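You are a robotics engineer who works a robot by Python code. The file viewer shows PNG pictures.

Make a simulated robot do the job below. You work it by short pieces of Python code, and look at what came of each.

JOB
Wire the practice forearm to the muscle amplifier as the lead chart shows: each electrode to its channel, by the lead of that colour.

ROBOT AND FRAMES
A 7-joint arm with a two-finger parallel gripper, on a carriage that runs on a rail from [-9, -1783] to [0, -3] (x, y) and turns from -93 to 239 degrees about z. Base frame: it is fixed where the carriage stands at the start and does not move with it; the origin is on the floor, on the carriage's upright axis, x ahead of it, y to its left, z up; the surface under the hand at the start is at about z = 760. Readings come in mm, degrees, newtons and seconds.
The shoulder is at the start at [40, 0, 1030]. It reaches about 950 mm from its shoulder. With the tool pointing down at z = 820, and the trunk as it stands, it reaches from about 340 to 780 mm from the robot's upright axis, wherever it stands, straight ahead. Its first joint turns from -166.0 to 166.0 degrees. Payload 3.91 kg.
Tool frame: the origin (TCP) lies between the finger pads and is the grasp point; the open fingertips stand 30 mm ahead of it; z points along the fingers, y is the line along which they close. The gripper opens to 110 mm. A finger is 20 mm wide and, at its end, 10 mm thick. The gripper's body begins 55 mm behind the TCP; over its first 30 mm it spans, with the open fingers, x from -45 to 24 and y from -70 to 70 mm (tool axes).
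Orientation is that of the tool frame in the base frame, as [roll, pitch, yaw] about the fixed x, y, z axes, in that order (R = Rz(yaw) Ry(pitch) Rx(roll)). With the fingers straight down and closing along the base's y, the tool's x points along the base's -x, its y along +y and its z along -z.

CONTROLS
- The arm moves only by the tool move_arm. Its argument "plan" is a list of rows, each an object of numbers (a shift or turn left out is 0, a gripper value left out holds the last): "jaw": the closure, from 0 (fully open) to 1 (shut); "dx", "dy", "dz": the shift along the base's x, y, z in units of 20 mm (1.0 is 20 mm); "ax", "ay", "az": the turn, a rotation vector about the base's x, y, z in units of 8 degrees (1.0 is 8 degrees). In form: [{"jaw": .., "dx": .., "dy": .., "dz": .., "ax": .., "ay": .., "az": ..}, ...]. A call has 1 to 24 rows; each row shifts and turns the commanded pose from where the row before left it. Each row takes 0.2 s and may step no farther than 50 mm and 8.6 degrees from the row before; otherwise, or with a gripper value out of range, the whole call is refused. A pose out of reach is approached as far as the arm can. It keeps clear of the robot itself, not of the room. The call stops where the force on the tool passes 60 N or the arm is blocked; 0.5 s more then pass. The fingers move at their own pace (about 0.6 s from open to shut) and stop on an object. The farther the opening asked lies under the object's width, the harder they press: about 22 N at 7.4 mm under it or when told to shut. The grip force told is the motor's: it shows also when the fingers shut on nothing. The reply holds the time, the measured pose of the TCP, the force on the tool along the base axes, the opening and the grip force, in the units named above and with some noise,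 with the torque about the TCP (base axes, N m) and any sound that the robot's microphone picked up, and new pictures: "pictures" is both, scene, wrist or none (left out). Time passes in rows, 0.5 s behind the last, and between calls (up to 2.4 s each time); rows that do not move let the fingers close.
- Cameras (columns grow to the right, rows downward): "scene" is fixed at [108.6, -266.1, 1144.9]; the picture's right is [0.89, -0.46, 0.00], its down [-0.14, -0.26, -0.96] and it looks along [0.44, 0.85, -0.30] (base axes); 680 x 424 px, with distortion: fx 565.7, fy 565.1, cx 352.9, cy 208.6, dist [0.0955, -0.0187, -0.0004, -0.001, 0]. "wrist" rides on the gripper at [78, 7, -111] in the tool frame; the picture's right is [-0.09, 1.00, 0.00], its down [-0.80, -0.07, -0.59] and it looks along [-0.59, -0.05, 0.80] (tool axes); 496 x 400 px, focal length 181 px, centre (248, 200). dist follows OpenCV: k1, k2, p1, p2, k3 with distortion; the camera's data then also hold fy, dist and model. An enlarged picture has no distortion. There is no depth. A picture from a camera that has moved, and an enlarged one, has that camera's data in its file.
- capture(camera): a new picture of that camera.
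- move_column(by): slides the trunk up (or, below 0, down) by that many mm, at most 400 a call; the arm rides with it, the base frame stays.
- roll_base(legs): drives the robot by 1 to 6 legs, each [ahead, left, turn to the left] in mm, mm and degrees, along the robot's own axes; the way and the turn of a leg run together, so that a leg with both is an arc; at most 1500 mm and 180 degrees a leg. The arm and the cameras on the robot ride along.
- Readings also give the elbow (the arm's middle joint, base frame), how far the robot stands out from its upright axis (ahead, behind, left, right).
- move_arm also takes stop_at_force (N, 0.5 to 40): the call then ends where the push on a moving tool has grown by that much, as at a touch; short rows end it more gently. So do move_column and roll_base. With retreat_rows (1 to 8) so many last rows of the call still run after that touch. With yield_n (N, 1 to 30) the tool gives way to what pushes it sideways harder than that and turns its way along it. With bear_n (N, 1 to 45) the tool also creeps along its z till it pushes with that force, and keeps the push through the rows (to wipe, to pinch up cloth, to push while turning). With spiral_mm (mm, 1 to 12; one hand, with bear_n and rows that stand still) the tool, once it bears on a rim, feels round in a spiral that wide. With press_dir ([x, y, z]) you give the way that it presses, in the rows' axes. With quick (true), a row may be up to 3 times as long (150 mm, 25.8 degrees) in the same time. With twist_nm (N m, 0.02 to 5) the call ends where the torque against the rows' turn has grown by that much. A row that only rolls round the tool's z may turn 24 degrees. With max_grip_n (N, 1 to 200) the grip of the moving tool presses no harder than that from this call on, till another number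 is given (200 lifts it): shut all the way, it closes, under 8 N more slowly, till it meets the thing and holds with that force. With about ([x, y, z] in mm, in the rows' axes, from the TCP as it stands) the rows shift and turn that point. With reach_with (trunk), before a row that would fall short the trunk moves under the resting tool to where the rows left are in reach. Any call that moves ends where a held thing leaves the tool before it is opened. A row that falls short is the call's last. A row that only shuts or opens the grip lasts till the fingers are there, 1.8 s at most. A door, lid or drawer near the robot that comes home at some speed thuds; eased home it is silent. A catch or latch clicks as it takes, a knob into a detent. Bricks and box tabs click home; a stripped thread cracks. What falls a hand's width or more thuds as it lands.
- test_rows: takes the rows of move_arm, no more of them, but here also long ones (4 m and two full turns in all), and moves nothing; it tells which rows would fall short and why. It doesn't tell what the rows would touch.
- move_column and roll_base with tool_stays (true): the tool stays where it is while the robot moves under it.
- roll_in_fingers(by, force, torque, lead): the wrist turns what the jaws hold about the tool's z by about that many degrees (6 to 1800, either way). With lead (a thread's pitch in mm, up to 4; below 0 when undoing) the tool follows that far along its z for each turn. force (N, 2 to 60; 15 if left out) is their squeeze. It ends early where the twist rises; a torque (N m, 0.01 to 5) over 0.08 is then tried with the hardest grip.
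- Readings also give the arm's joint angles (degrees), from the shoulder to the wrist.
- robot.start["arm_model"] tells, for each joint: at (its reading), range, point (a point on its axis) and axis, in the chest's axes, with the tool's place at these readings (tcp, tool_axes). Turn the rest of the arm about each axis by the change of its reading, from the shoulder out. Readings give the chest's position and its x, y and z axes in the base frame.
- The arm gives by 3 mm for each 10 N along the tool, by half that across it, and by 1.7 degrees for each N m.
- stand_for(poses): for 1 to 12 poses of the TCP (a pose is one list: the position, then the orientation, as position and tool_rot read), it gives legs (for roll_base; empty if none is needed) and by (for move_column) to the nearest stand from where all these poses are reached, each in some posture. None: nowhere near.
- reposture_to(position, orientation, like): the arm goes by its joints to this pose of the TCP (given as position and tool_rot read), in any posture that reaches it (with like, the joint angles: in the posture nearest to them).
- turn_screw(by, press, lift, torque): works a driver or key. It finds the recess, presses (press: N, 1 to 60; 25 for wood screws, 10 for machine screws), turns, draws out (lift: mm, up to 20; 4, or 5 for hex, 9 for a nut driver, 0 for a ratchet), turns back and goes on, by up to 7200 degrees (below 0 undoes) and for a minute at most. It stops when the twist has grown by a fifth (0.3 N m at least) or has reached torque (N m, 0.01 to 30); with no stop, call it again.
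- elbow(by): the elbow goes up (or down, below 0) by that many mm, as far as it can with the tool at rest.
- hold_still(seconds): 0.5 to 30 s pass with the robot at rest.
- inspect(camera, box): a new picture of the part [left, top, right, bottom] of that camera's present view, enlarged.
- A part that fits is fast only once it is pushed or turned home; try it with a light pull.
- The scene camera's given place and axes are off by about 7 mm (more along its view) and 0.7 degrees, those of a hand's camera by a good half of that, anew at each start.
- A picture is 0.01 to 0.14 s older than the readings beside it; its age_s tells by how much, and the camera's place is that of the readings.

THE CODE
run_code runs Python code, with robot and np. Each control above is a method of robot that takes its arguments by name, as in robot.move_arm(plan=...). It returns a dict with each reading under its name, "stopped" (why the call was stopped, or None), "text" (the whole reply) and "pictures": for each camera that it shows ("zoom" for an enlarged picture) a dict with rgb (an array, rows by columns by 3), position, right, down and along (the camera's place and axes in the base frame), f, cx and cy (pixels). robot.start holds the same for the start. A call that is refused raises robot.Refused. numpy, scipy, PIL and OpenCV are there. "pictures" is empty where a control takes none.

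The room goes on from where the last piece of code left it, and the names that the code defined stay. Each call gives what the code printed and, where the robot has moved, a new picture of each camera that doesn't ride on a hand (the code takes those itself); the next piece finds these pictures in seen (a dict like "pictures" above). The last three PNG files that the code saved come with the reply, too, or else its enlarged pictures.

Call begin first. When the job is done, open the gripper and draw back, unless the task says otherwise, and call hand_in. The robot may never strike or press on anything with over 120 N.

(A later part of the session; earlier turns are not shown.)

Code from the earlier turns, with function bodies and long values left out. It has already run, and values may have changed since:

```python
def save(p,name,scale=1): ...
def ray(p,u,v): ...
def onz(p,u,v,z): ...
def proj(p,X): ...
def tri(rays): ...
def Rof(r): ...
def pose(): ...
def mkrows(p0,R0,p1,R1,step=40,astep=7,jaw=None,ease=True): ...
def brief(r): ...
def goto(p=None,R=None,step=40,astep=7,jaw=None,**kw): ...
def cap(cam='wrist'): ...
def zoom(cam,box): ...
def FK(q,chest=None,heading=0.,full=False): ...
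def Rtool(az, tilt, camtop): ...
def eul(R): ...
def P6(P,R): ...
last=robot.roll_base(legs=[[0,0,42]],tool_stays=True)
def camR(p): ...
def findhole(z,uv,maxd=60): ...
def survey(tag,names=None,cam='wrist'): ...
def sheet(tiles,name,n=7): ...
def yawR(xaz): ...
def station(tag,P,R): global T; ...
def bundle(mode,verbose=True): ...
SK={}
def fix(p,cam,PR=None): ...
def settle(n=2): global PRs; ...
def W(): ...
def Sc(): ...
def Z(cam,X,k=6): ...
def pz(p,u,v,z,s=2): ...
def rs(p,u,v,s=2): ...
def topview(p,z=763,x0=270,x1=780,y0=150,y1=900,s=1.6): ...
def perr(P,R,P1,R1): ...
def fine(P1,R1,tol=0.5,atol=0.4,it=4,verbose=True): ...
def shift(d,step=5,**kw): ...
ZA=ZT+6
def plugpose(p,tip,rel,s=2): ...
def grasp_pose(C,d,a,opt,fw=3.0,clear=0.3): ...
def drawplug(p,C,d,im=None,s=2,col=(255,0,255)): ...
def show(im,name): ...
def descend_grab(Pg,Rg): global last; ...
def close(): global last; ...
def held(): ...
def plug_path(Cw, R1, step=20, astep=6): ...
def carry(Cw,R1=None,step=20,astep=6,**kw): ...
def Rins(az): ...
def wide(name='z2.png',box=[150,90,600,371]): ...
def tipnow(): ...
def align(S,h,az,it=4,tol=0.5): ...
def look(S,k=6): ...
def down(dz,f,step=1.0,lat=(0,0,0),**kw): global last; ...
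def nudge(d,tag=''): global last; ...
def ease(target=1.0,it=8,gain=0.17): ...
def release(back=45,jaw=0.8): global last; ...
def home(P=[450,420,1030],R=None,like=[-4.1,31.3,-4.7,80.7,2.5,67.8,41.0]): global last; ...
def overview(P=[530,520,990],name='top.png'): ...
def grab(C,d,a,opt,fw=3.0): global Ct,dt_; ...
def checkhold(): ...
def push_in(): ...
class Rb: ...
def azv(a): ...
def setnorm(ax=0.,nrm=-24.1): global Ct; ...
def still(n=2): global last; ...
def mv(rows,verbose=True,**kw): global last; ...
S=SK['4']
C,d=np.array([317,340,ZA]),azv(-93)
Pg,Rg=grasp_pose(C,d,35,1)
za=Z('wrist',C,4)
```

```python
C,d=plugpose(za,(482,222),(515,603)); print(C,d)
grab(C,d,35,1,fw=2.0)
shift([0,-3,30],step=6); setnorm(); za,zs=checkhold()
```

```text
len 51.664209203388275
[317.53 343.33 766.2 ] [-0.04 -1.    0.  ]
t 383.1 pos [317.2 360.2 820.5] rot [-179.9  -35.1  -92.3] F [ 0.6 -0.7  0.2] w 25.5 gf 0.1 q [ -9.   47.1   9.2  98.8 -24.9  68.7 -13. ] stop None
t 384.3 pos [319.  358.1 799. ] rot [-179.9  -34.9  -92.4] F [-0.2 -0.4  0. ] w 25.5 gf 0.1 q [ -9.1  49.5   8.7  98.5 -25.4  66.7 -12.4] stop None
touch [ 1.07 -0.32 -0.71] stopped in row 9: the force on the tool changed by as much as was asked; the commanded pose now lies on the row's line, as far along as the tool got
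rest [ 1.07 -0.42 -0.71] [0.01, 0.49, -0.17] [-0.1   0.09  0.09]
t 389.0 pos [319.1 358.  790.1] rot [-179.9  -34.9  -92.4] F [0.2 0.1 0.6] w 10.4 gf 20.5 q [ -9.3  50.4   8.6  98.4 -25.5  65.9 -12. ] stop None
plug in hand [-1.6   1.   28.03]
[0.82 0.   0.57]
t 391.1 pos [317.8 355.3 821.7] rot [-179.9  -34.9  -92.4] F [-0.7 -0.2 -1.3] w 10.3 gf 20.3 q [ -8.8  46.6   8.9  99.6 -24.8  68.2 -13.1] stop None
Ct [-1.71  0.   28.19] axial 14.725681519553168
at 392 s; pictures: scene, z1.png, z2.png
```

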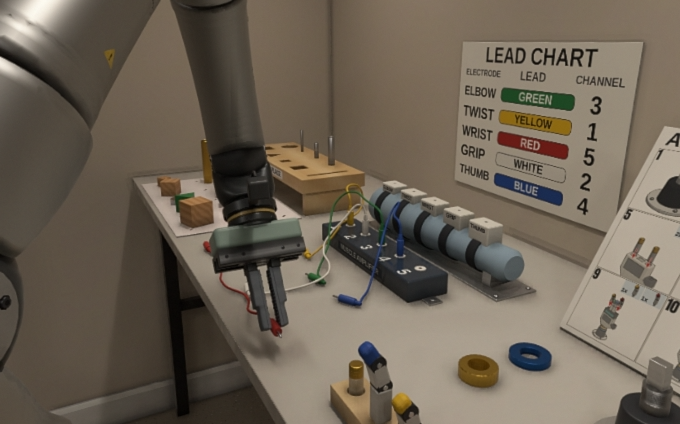

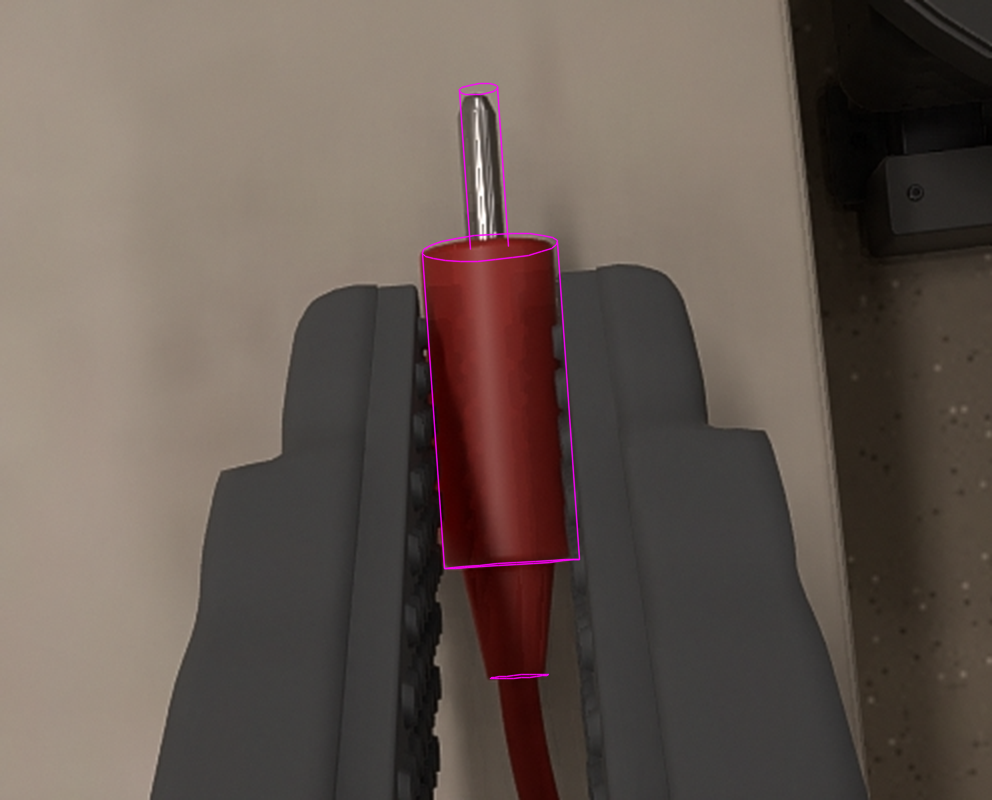

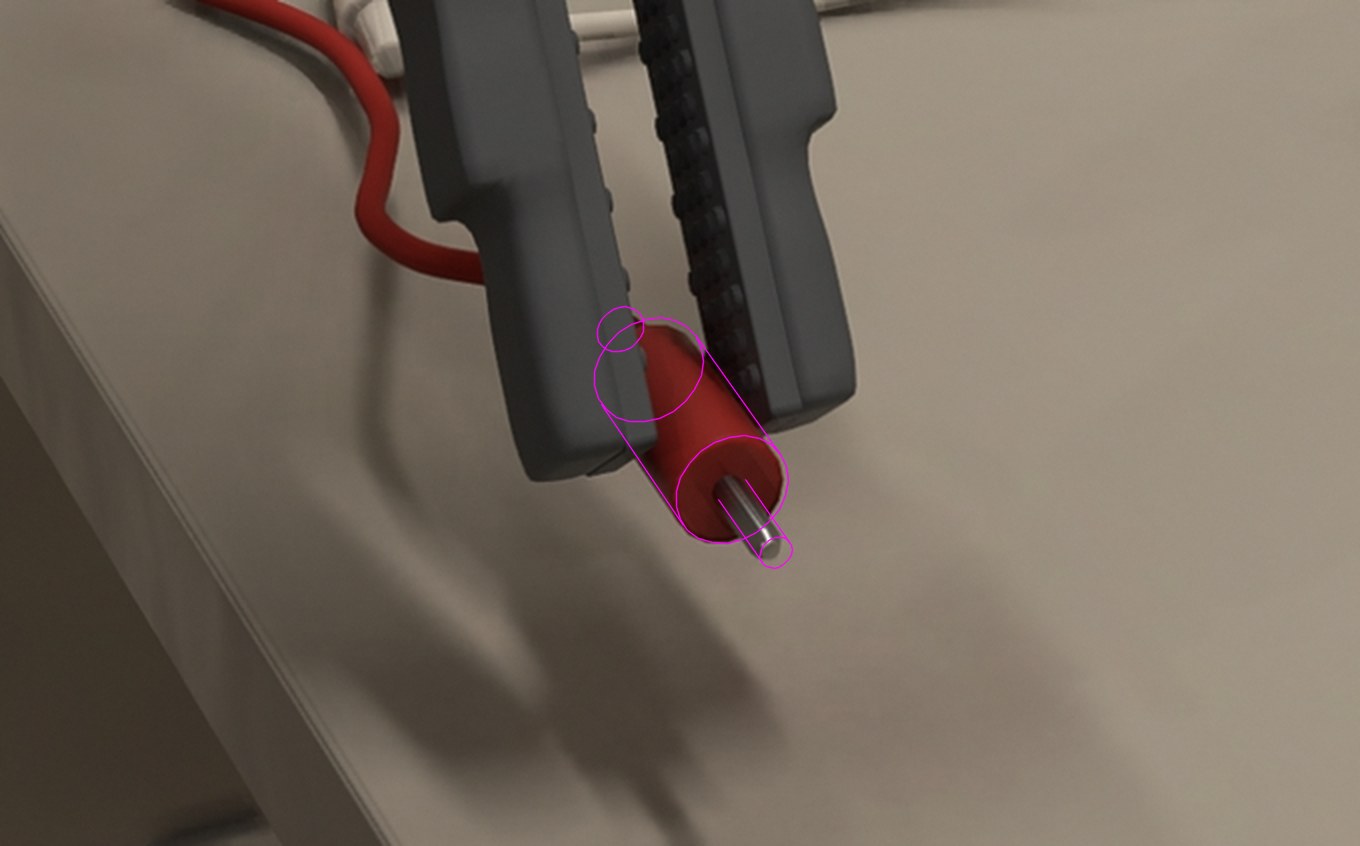

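```python
setnorm(-0.4)
carry([320,365,900],None,step=12)
carry([335,440,980],Rtool(53,0,False),step=12); settle(1); print(last['elbow']); zs=wide('z1.png',[120,40,620,352])
carry([365,550,1050],Rins(56.5),step=10); settle(1); print(last['elbow']); zs=wide('z2.png',[120,40,620,352])
```

```text
Ct [-2.04  0.   27.96] axial 14.32568151955317
t 394.1 pos [322.3 378.7 925.3] rot [-179.9  -34.9  -92.4] F [-0.1 -0.1 -0.6] w 10.3 gf 20.3 q [ -9.1  38.4  10.3  94.3 -22.   81.  -17.4] stop None
t 397.0 pos [ 331.7  440.1 1006.4] rot [-179.8   -0.2 -126.6] F [-0.4  0.1  0.1] w 10.4 gf 20.5 q [-5.1 23.6  9.5 97.7 -4.5 59.2  4.1] stop None
[154.3, 166.4, 1364.5]
t 401.2 pos [ 353.1  528.3 1065.5] rot [ 179.4   55.3 -123.9] F [0.2 0.8 0. ] w 10.4 gf 19.9 q [-24.3  14.8  -9.2 116.3 -11.8  -6.4  14. ] stop None
[88.9, 145.3, 1388.9]
at 403 s; pictures: scene, z1.png, z2.png
```

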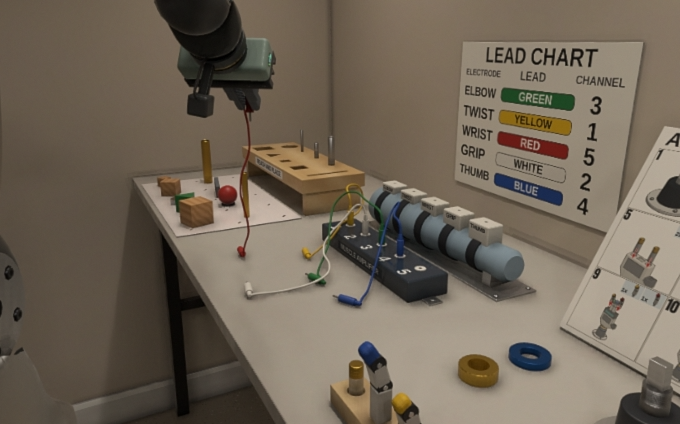

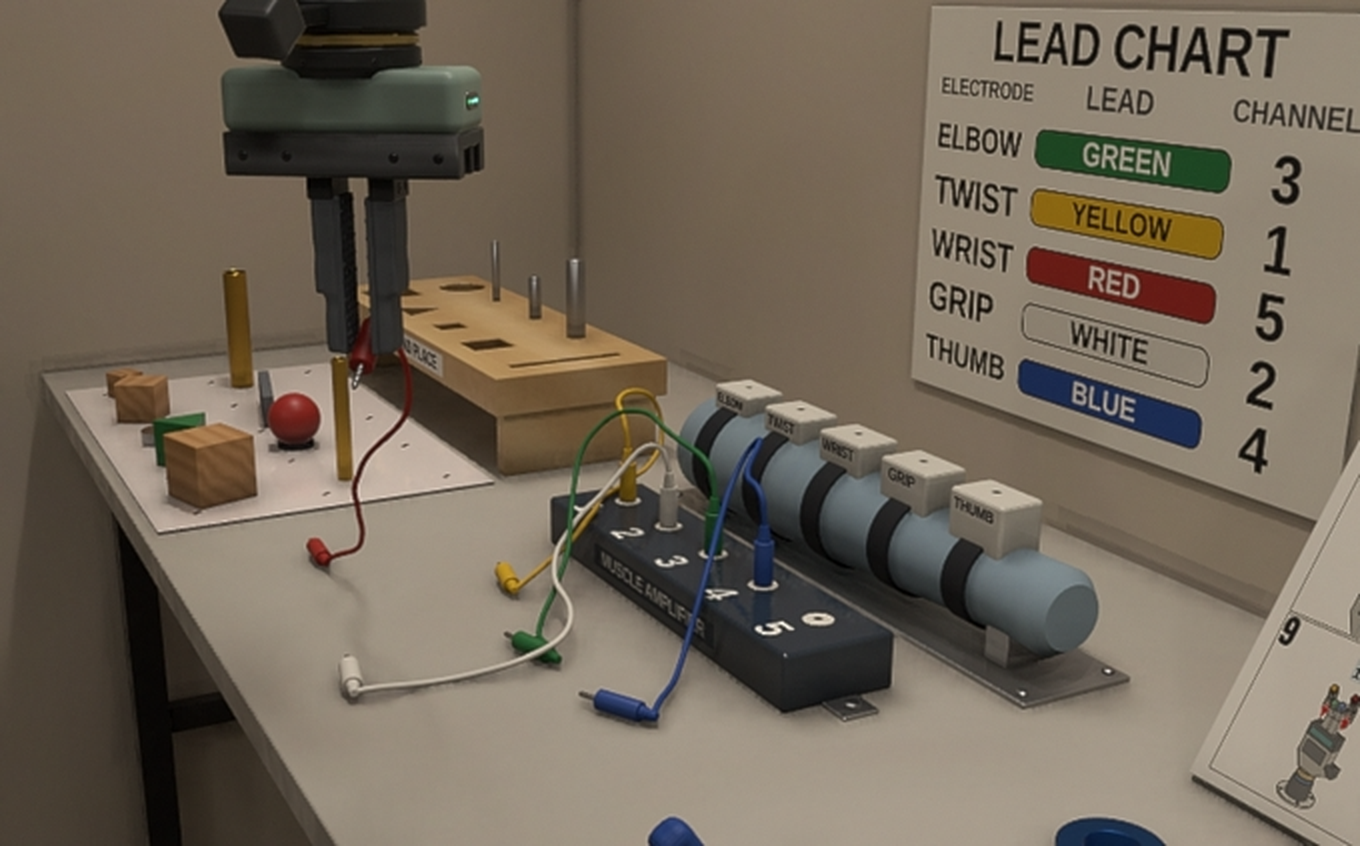

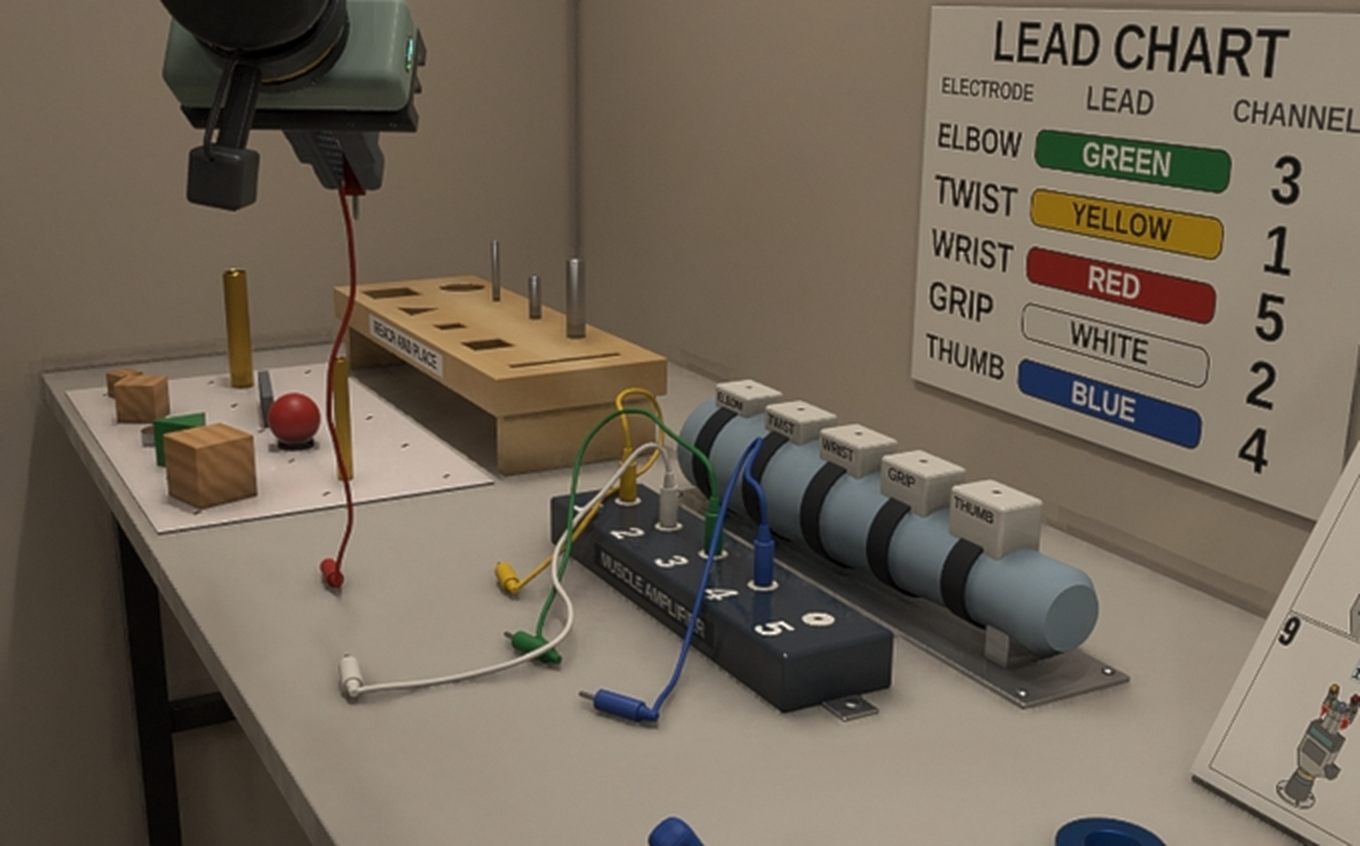

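```python
carry([370,600,1150],Rins(58),step=10); settle(2); print(last['elbow']); zs=wide('z1.png',[120,40,620,352])
carry([385,440,1150],Rins(49),step=10)
carry([405,325,1150],Rins(39),step=10); settle(3); print(last['elbow']); zs=wide('z2.png',[120,40,620,352])
```

```text
t 407.6 pos [ 355.8  581.7 1162. ] rot [-179.6   55.  -121.7] F [0.  0.  0.3] w 10.4 gf 20.5 q [-18.4  14.3   0.5  99.5 -10.6  11.3  11.4] stop None
[97.9, 140.1, 1388.8]
t 414.8 pos [ 369.8  421.  1164.1] rot [-179.8   54.9 -130.9] F [-0.7 -0.3 -0.5] w 10.4 gf 20.9 q [-13.7  -3.4  -5.3 120.5  -5.2   8.    5.3] stop None
t 418.3 pos [ 385.9  311.  1163.2] rot [ 179.8   55.2 -141.2] F [-0.7 -0.1 -0.3] w 10.4 gf 20.6 q [ -4.9 -13.6  -6.6 130.3 -10.6   8.2   9.9] stop None
[-5.3, -18.1, 1409.2]
at 421 s; pictures: scene, z1.png, z2.png
```

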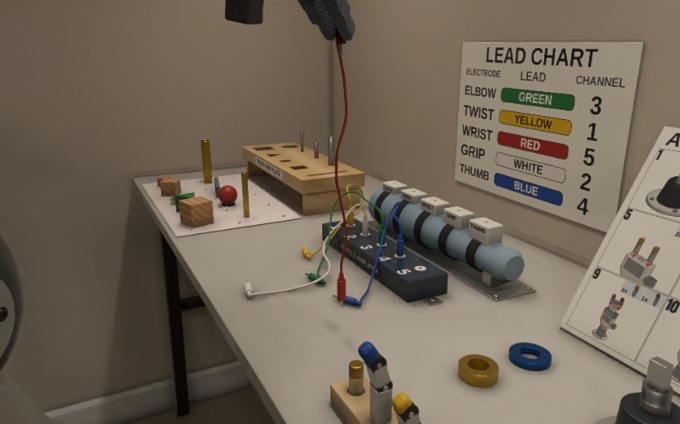

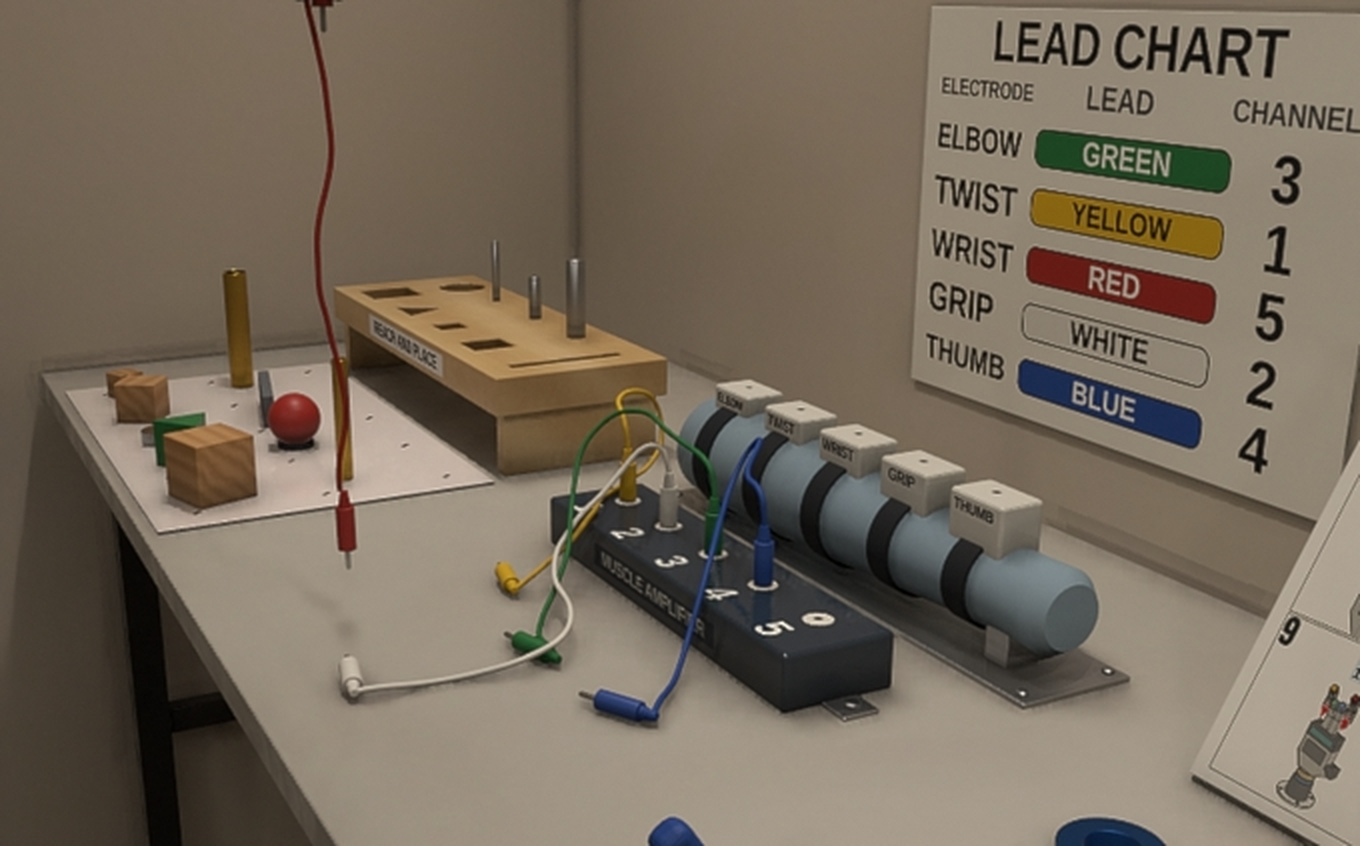

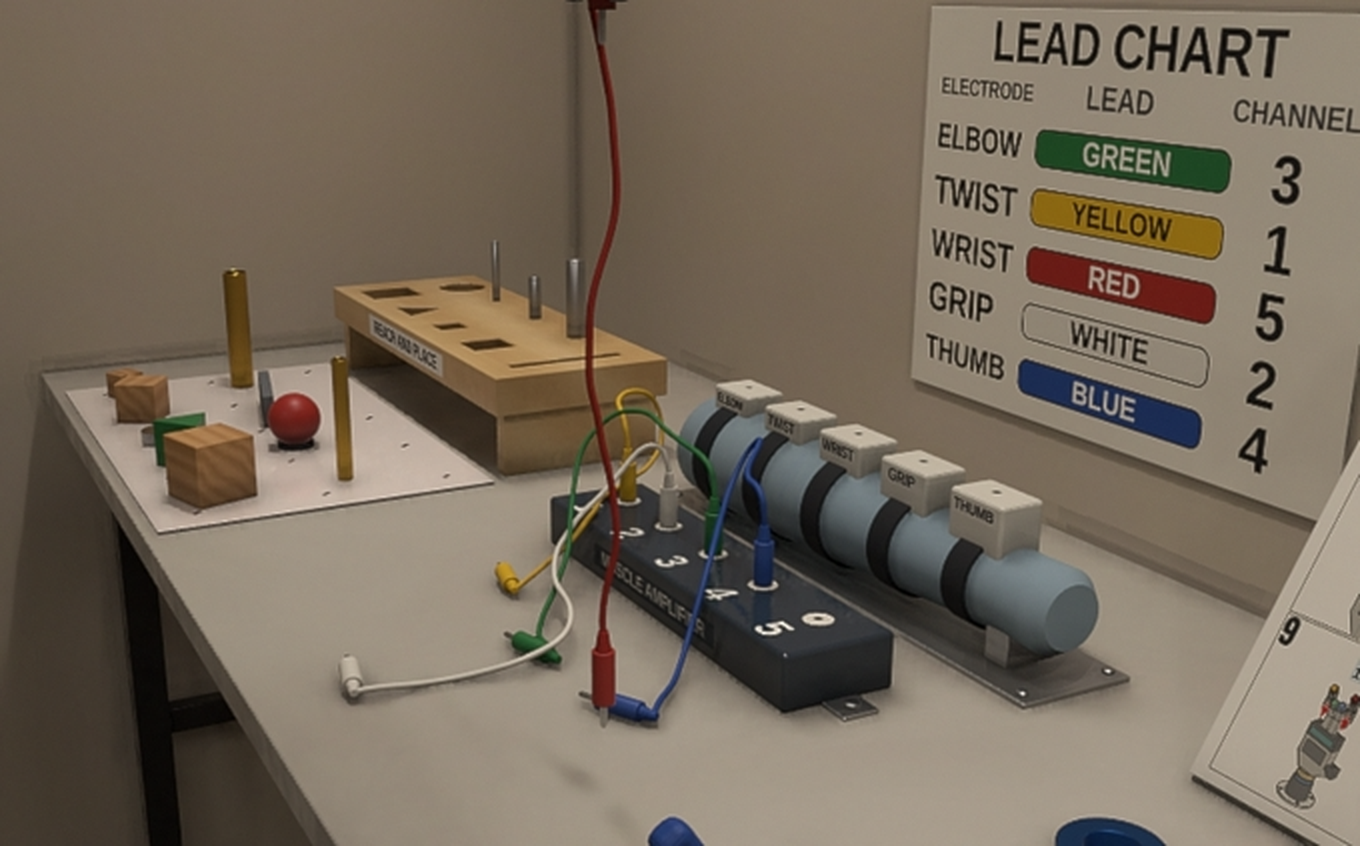

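```python
carry([420,335,1110],Rins(39),step=8)
carry([450,260,1050],Rins(32),step=8); settle(1); zs=wide('z1.png',[150,110,600,391])
carry([540,250,975],Rins(30),step=10); settle(1); print(last['elbow']); zs=wide('z2.png',[150,110,600,391])
```

```text
t 422.5 pos [ 401.2  319.4 1124.2] rot [ 179.8   55.2 -141.2] F [-1.  -0.2  0.1] w 10.4 gf 20.8 q [ -4.3  -8.   -7.2 132.  -10.6   0.7   9.7] stop None
t 426.2 pos [ 430.4  246.6 1064. ] rot [ 179.9   55.2 -148.2] F [-0.4  0.3 -0.2] w 10.4 gf 20.5 q [ -3.5  -4.4 -17.2 139.9 -15.6 -11.1  11.8] stop None
t 429.8 pos [517.7 238.8 988.4] rot [-179.5   55.1 -149.4] F [ 0.2  0.  -0.5] w 10.4 gf 20.3 q [ -1.2  16.8 -24.3 131.5 -30.4 -25.9  27. ] stop None
[147.1, 107.4, 1384.1]
at 431 s; pictures: scene, z1.png, z2.png
```

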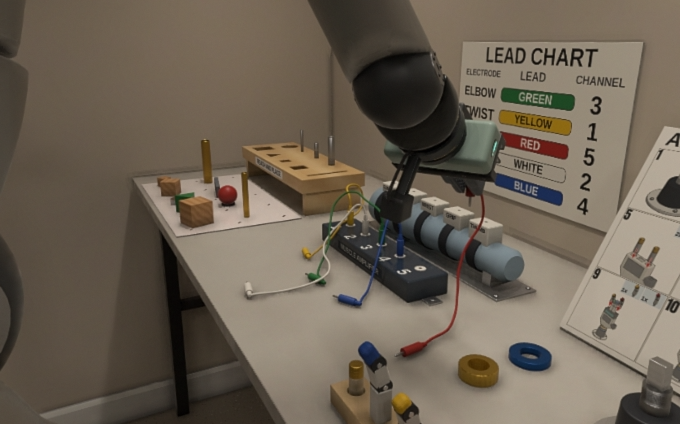

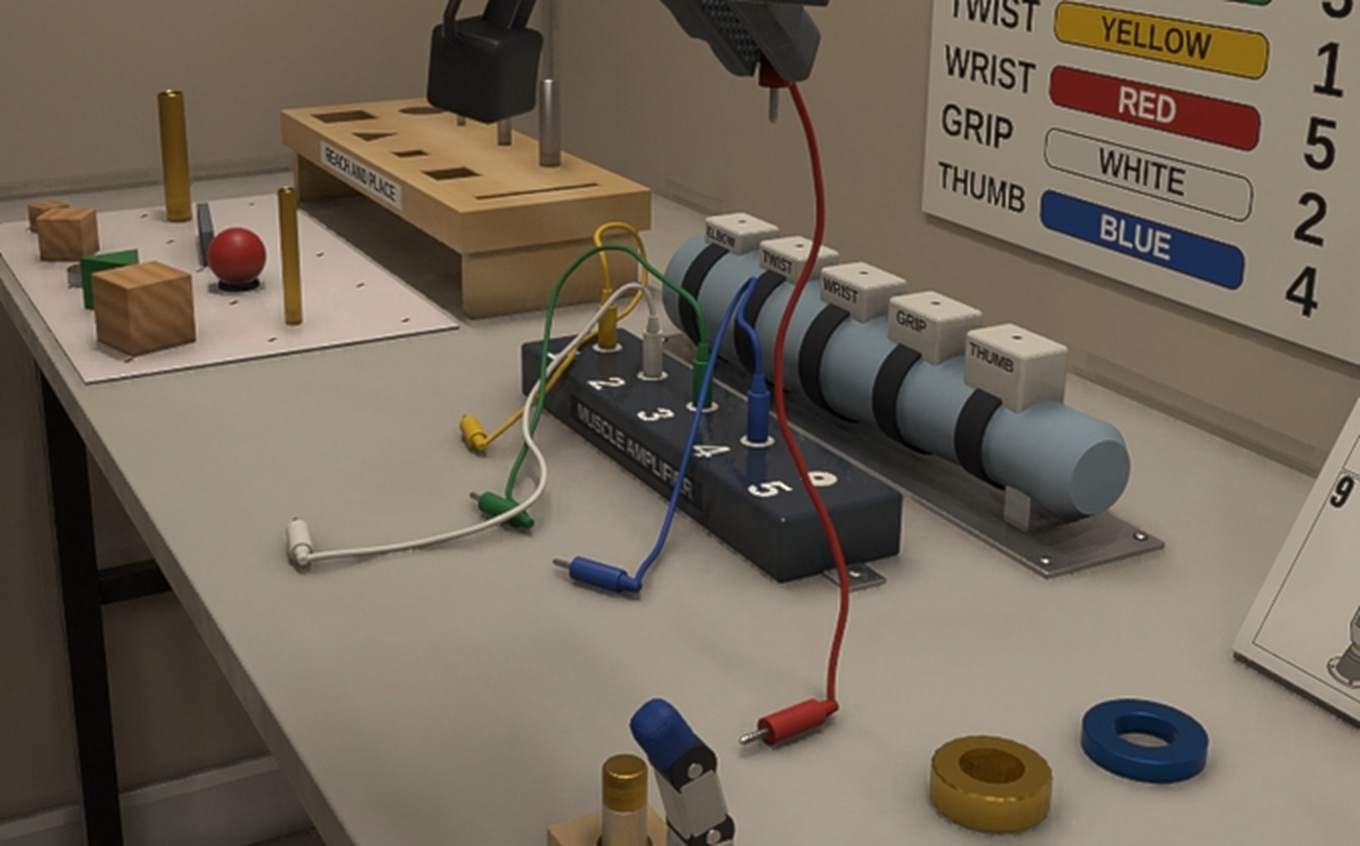

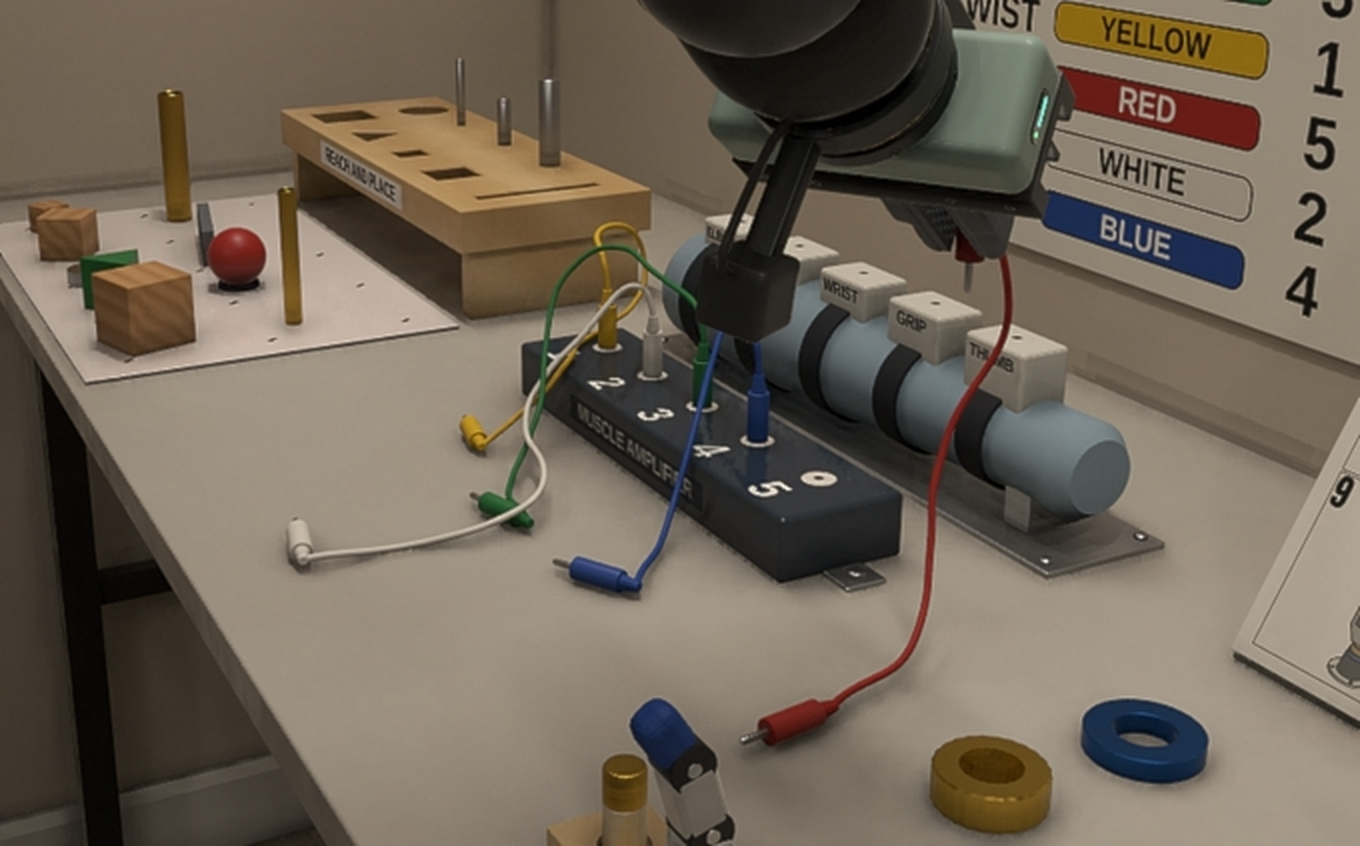

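```python
S=SK['5']
carry([588,415,930],Rins(33),step=10)
carry(S+[0,4,75],Rins(33),step=8,stop_at_force=6); settle(1); wide('z3.png',[150,110,600,391]); w=W(); save(w,'wa.png',2)
```

```text
t 435.1 pos [570.3 400.2 944.7] rot [ 179.4   55.1 -147.8] F [ 0.2 -0.8 -0.8] w 10.4 gf 20.5 q [-10.5  35.1 -20.6 109.4 -16.1 -18.8  26.4] stop None
t 438.1 pos [563.4 405.4 883.9] rot [-180.    55.4 -146.8] F [-0.6  0.6 -0.6] w 10.4 gf 20.3 q [-13.4  42.8 -23.3 110.  -12.3 -26.5  26.2] stop None
at 439 s; pictures: scene, z3.png, wa.png
```

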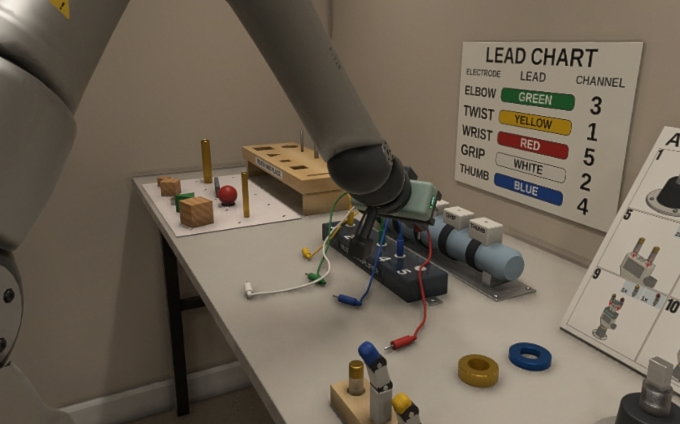

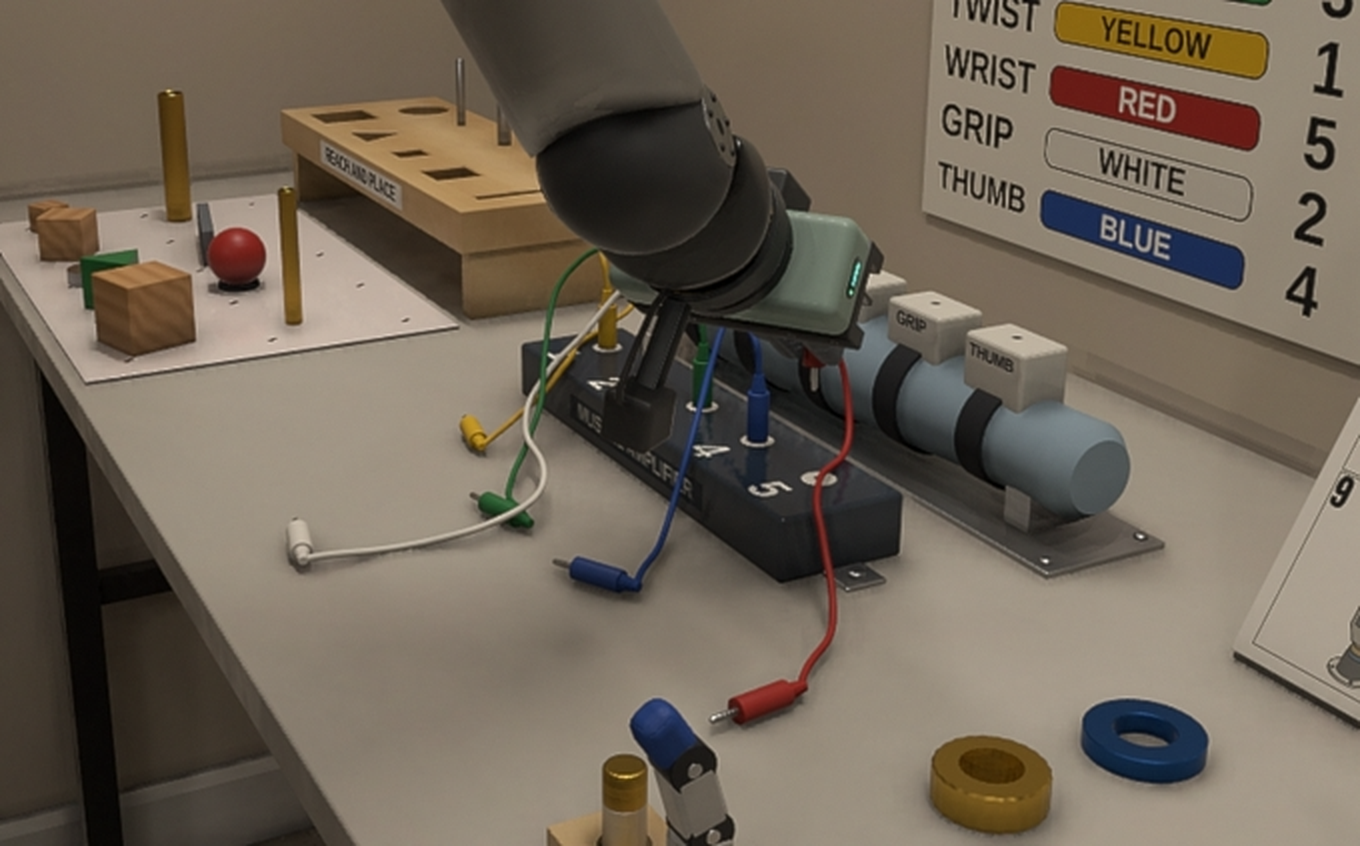

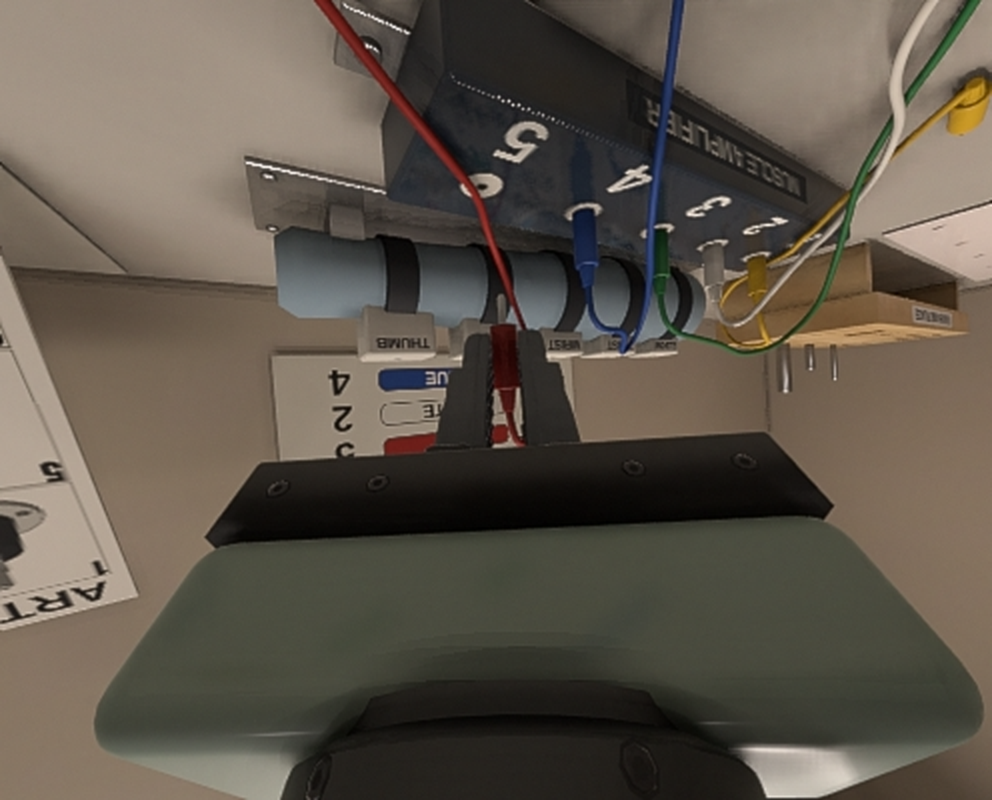

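```python
carry(S+[3,-25,80],Rins(8),step=8,astep=4); print(last['elbow']); settle(1); wide('z1.png',[150,110,600,391])
carry(S+[0,5,55],Rins(8),step=6,stop_at_force=6); settle(1); wide('z3.png',[150,110,600,391]); w=W(); save(w,'wa.png',2)
```

```text
t 440.5 pos [564.9 386.7 891.6] rot [ 179.8   54.5 -172.1] F [-0.1  0.1 -0.9] w 10.4 gf 21.0 q [-35.6  51.5 -46.3 107.1  21.5 -10.2  26.8] stop None
[127.0, 325.5, 1245.5]
t 443.0 pos [561.1 415.9 864.1] rot [ 179.7   55.2 -172.2] F [0.2 0.4 0.1] w 10.4 gf 20.6 q [-38.1  57.7 -47.2 103.2  25.6  -9.4  28.6] stop None
at 444 s; pictures: scene, z1.png, z3.png, wa.png
```

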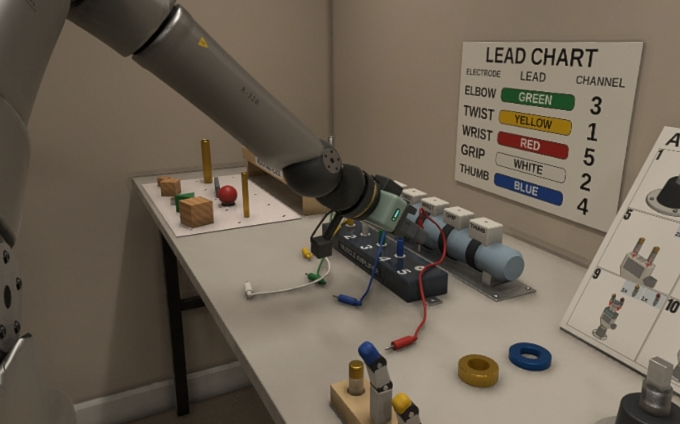

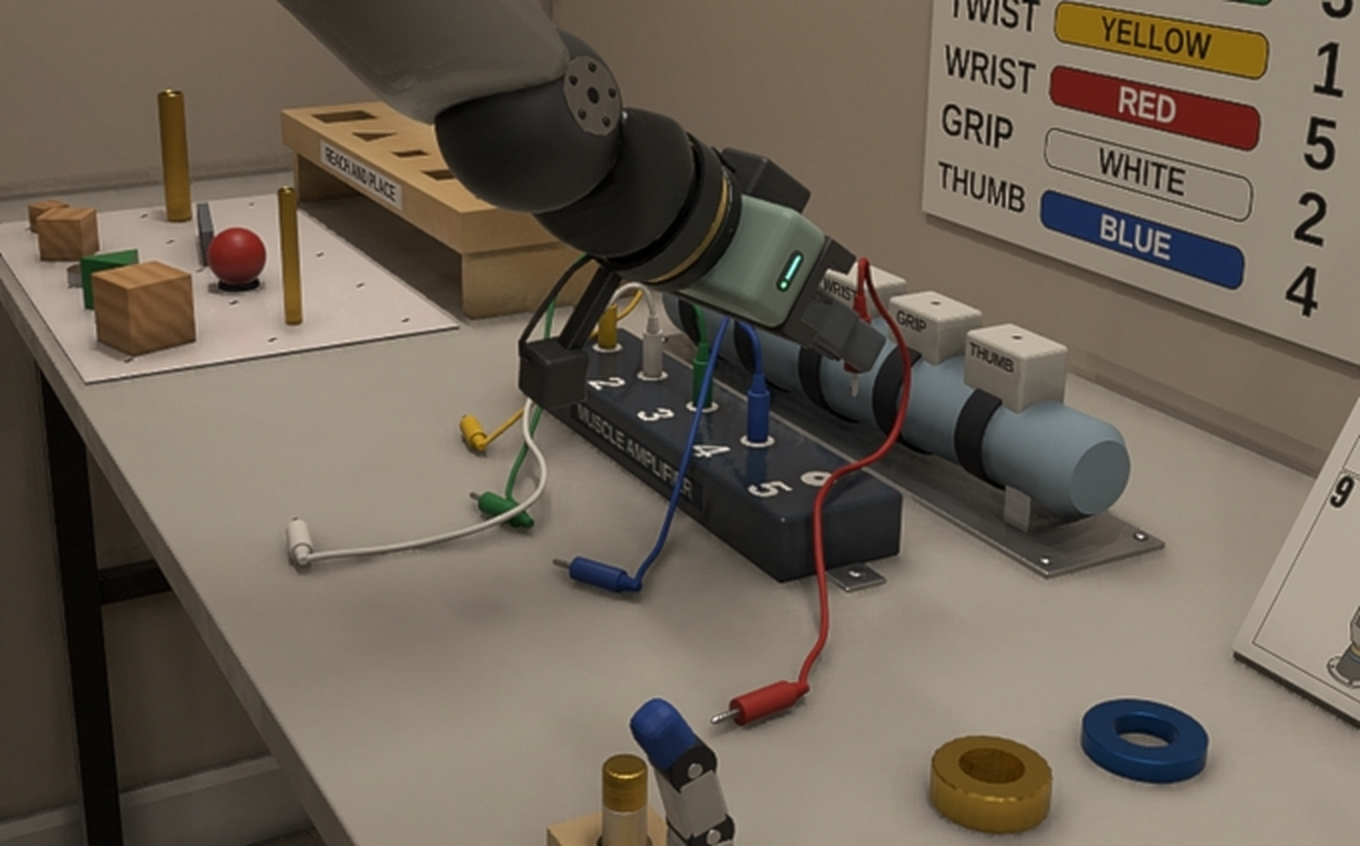

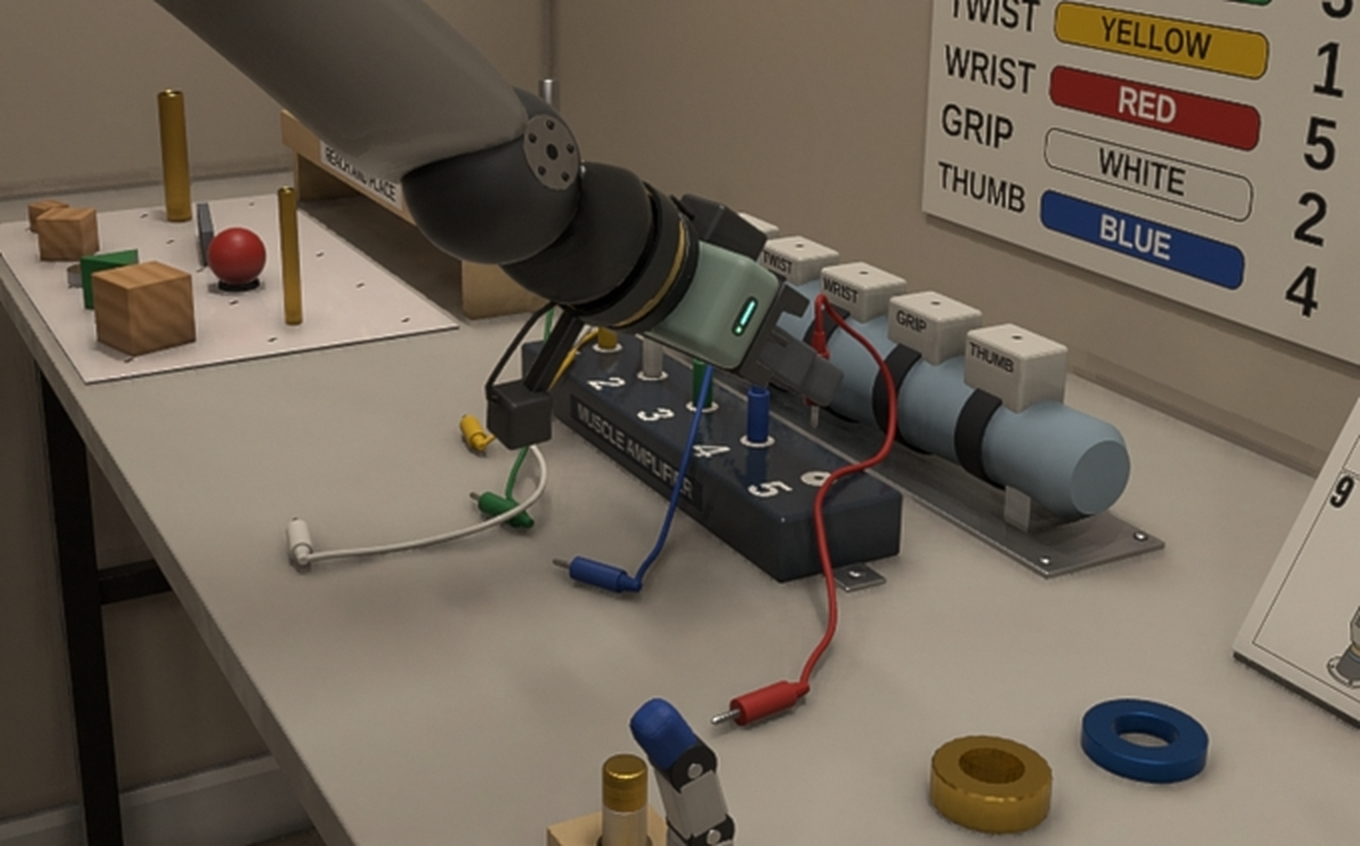

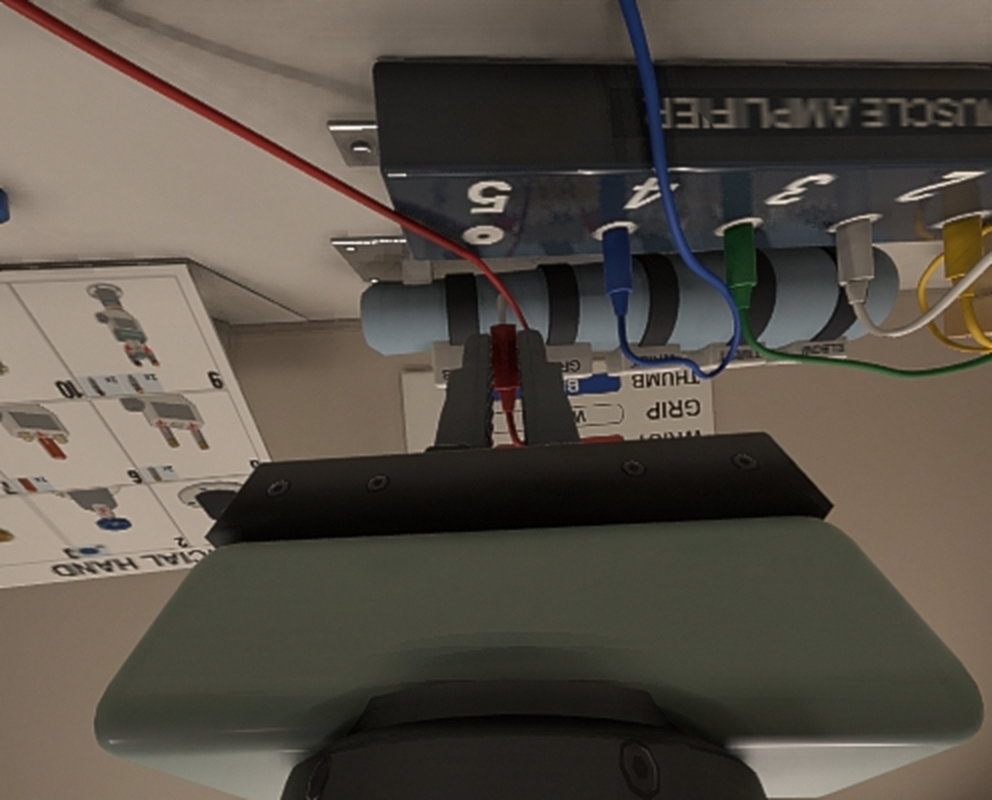

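```python
carry(S+[0,0,34],Rins(8),step=5,stop_at_force=6)
align(S,3.5,8,it=3); zw,zs=look(S); wide('z3.png',[150,110,600,391])
```

```text
t 444.9 pos [561.4 412.1 844.7] rot [-179.6   54.9 -172.2] F [ 0.8 -0.2  1. ] w 10.4 gf 20.1 q [-37.5  59.7 -46.4 103.2  26.3 -10.5  29.2] stop None
align 1 err [ 0.17  0.01 -0.86] lean 0.3 F [-0.01 -0.02  0.07] q [-36.8  59.4 -45.3 103.7  25.8 -12.   29.2]
at 447 s; pictures: scene, z1.png, z2.png, z3.png
```

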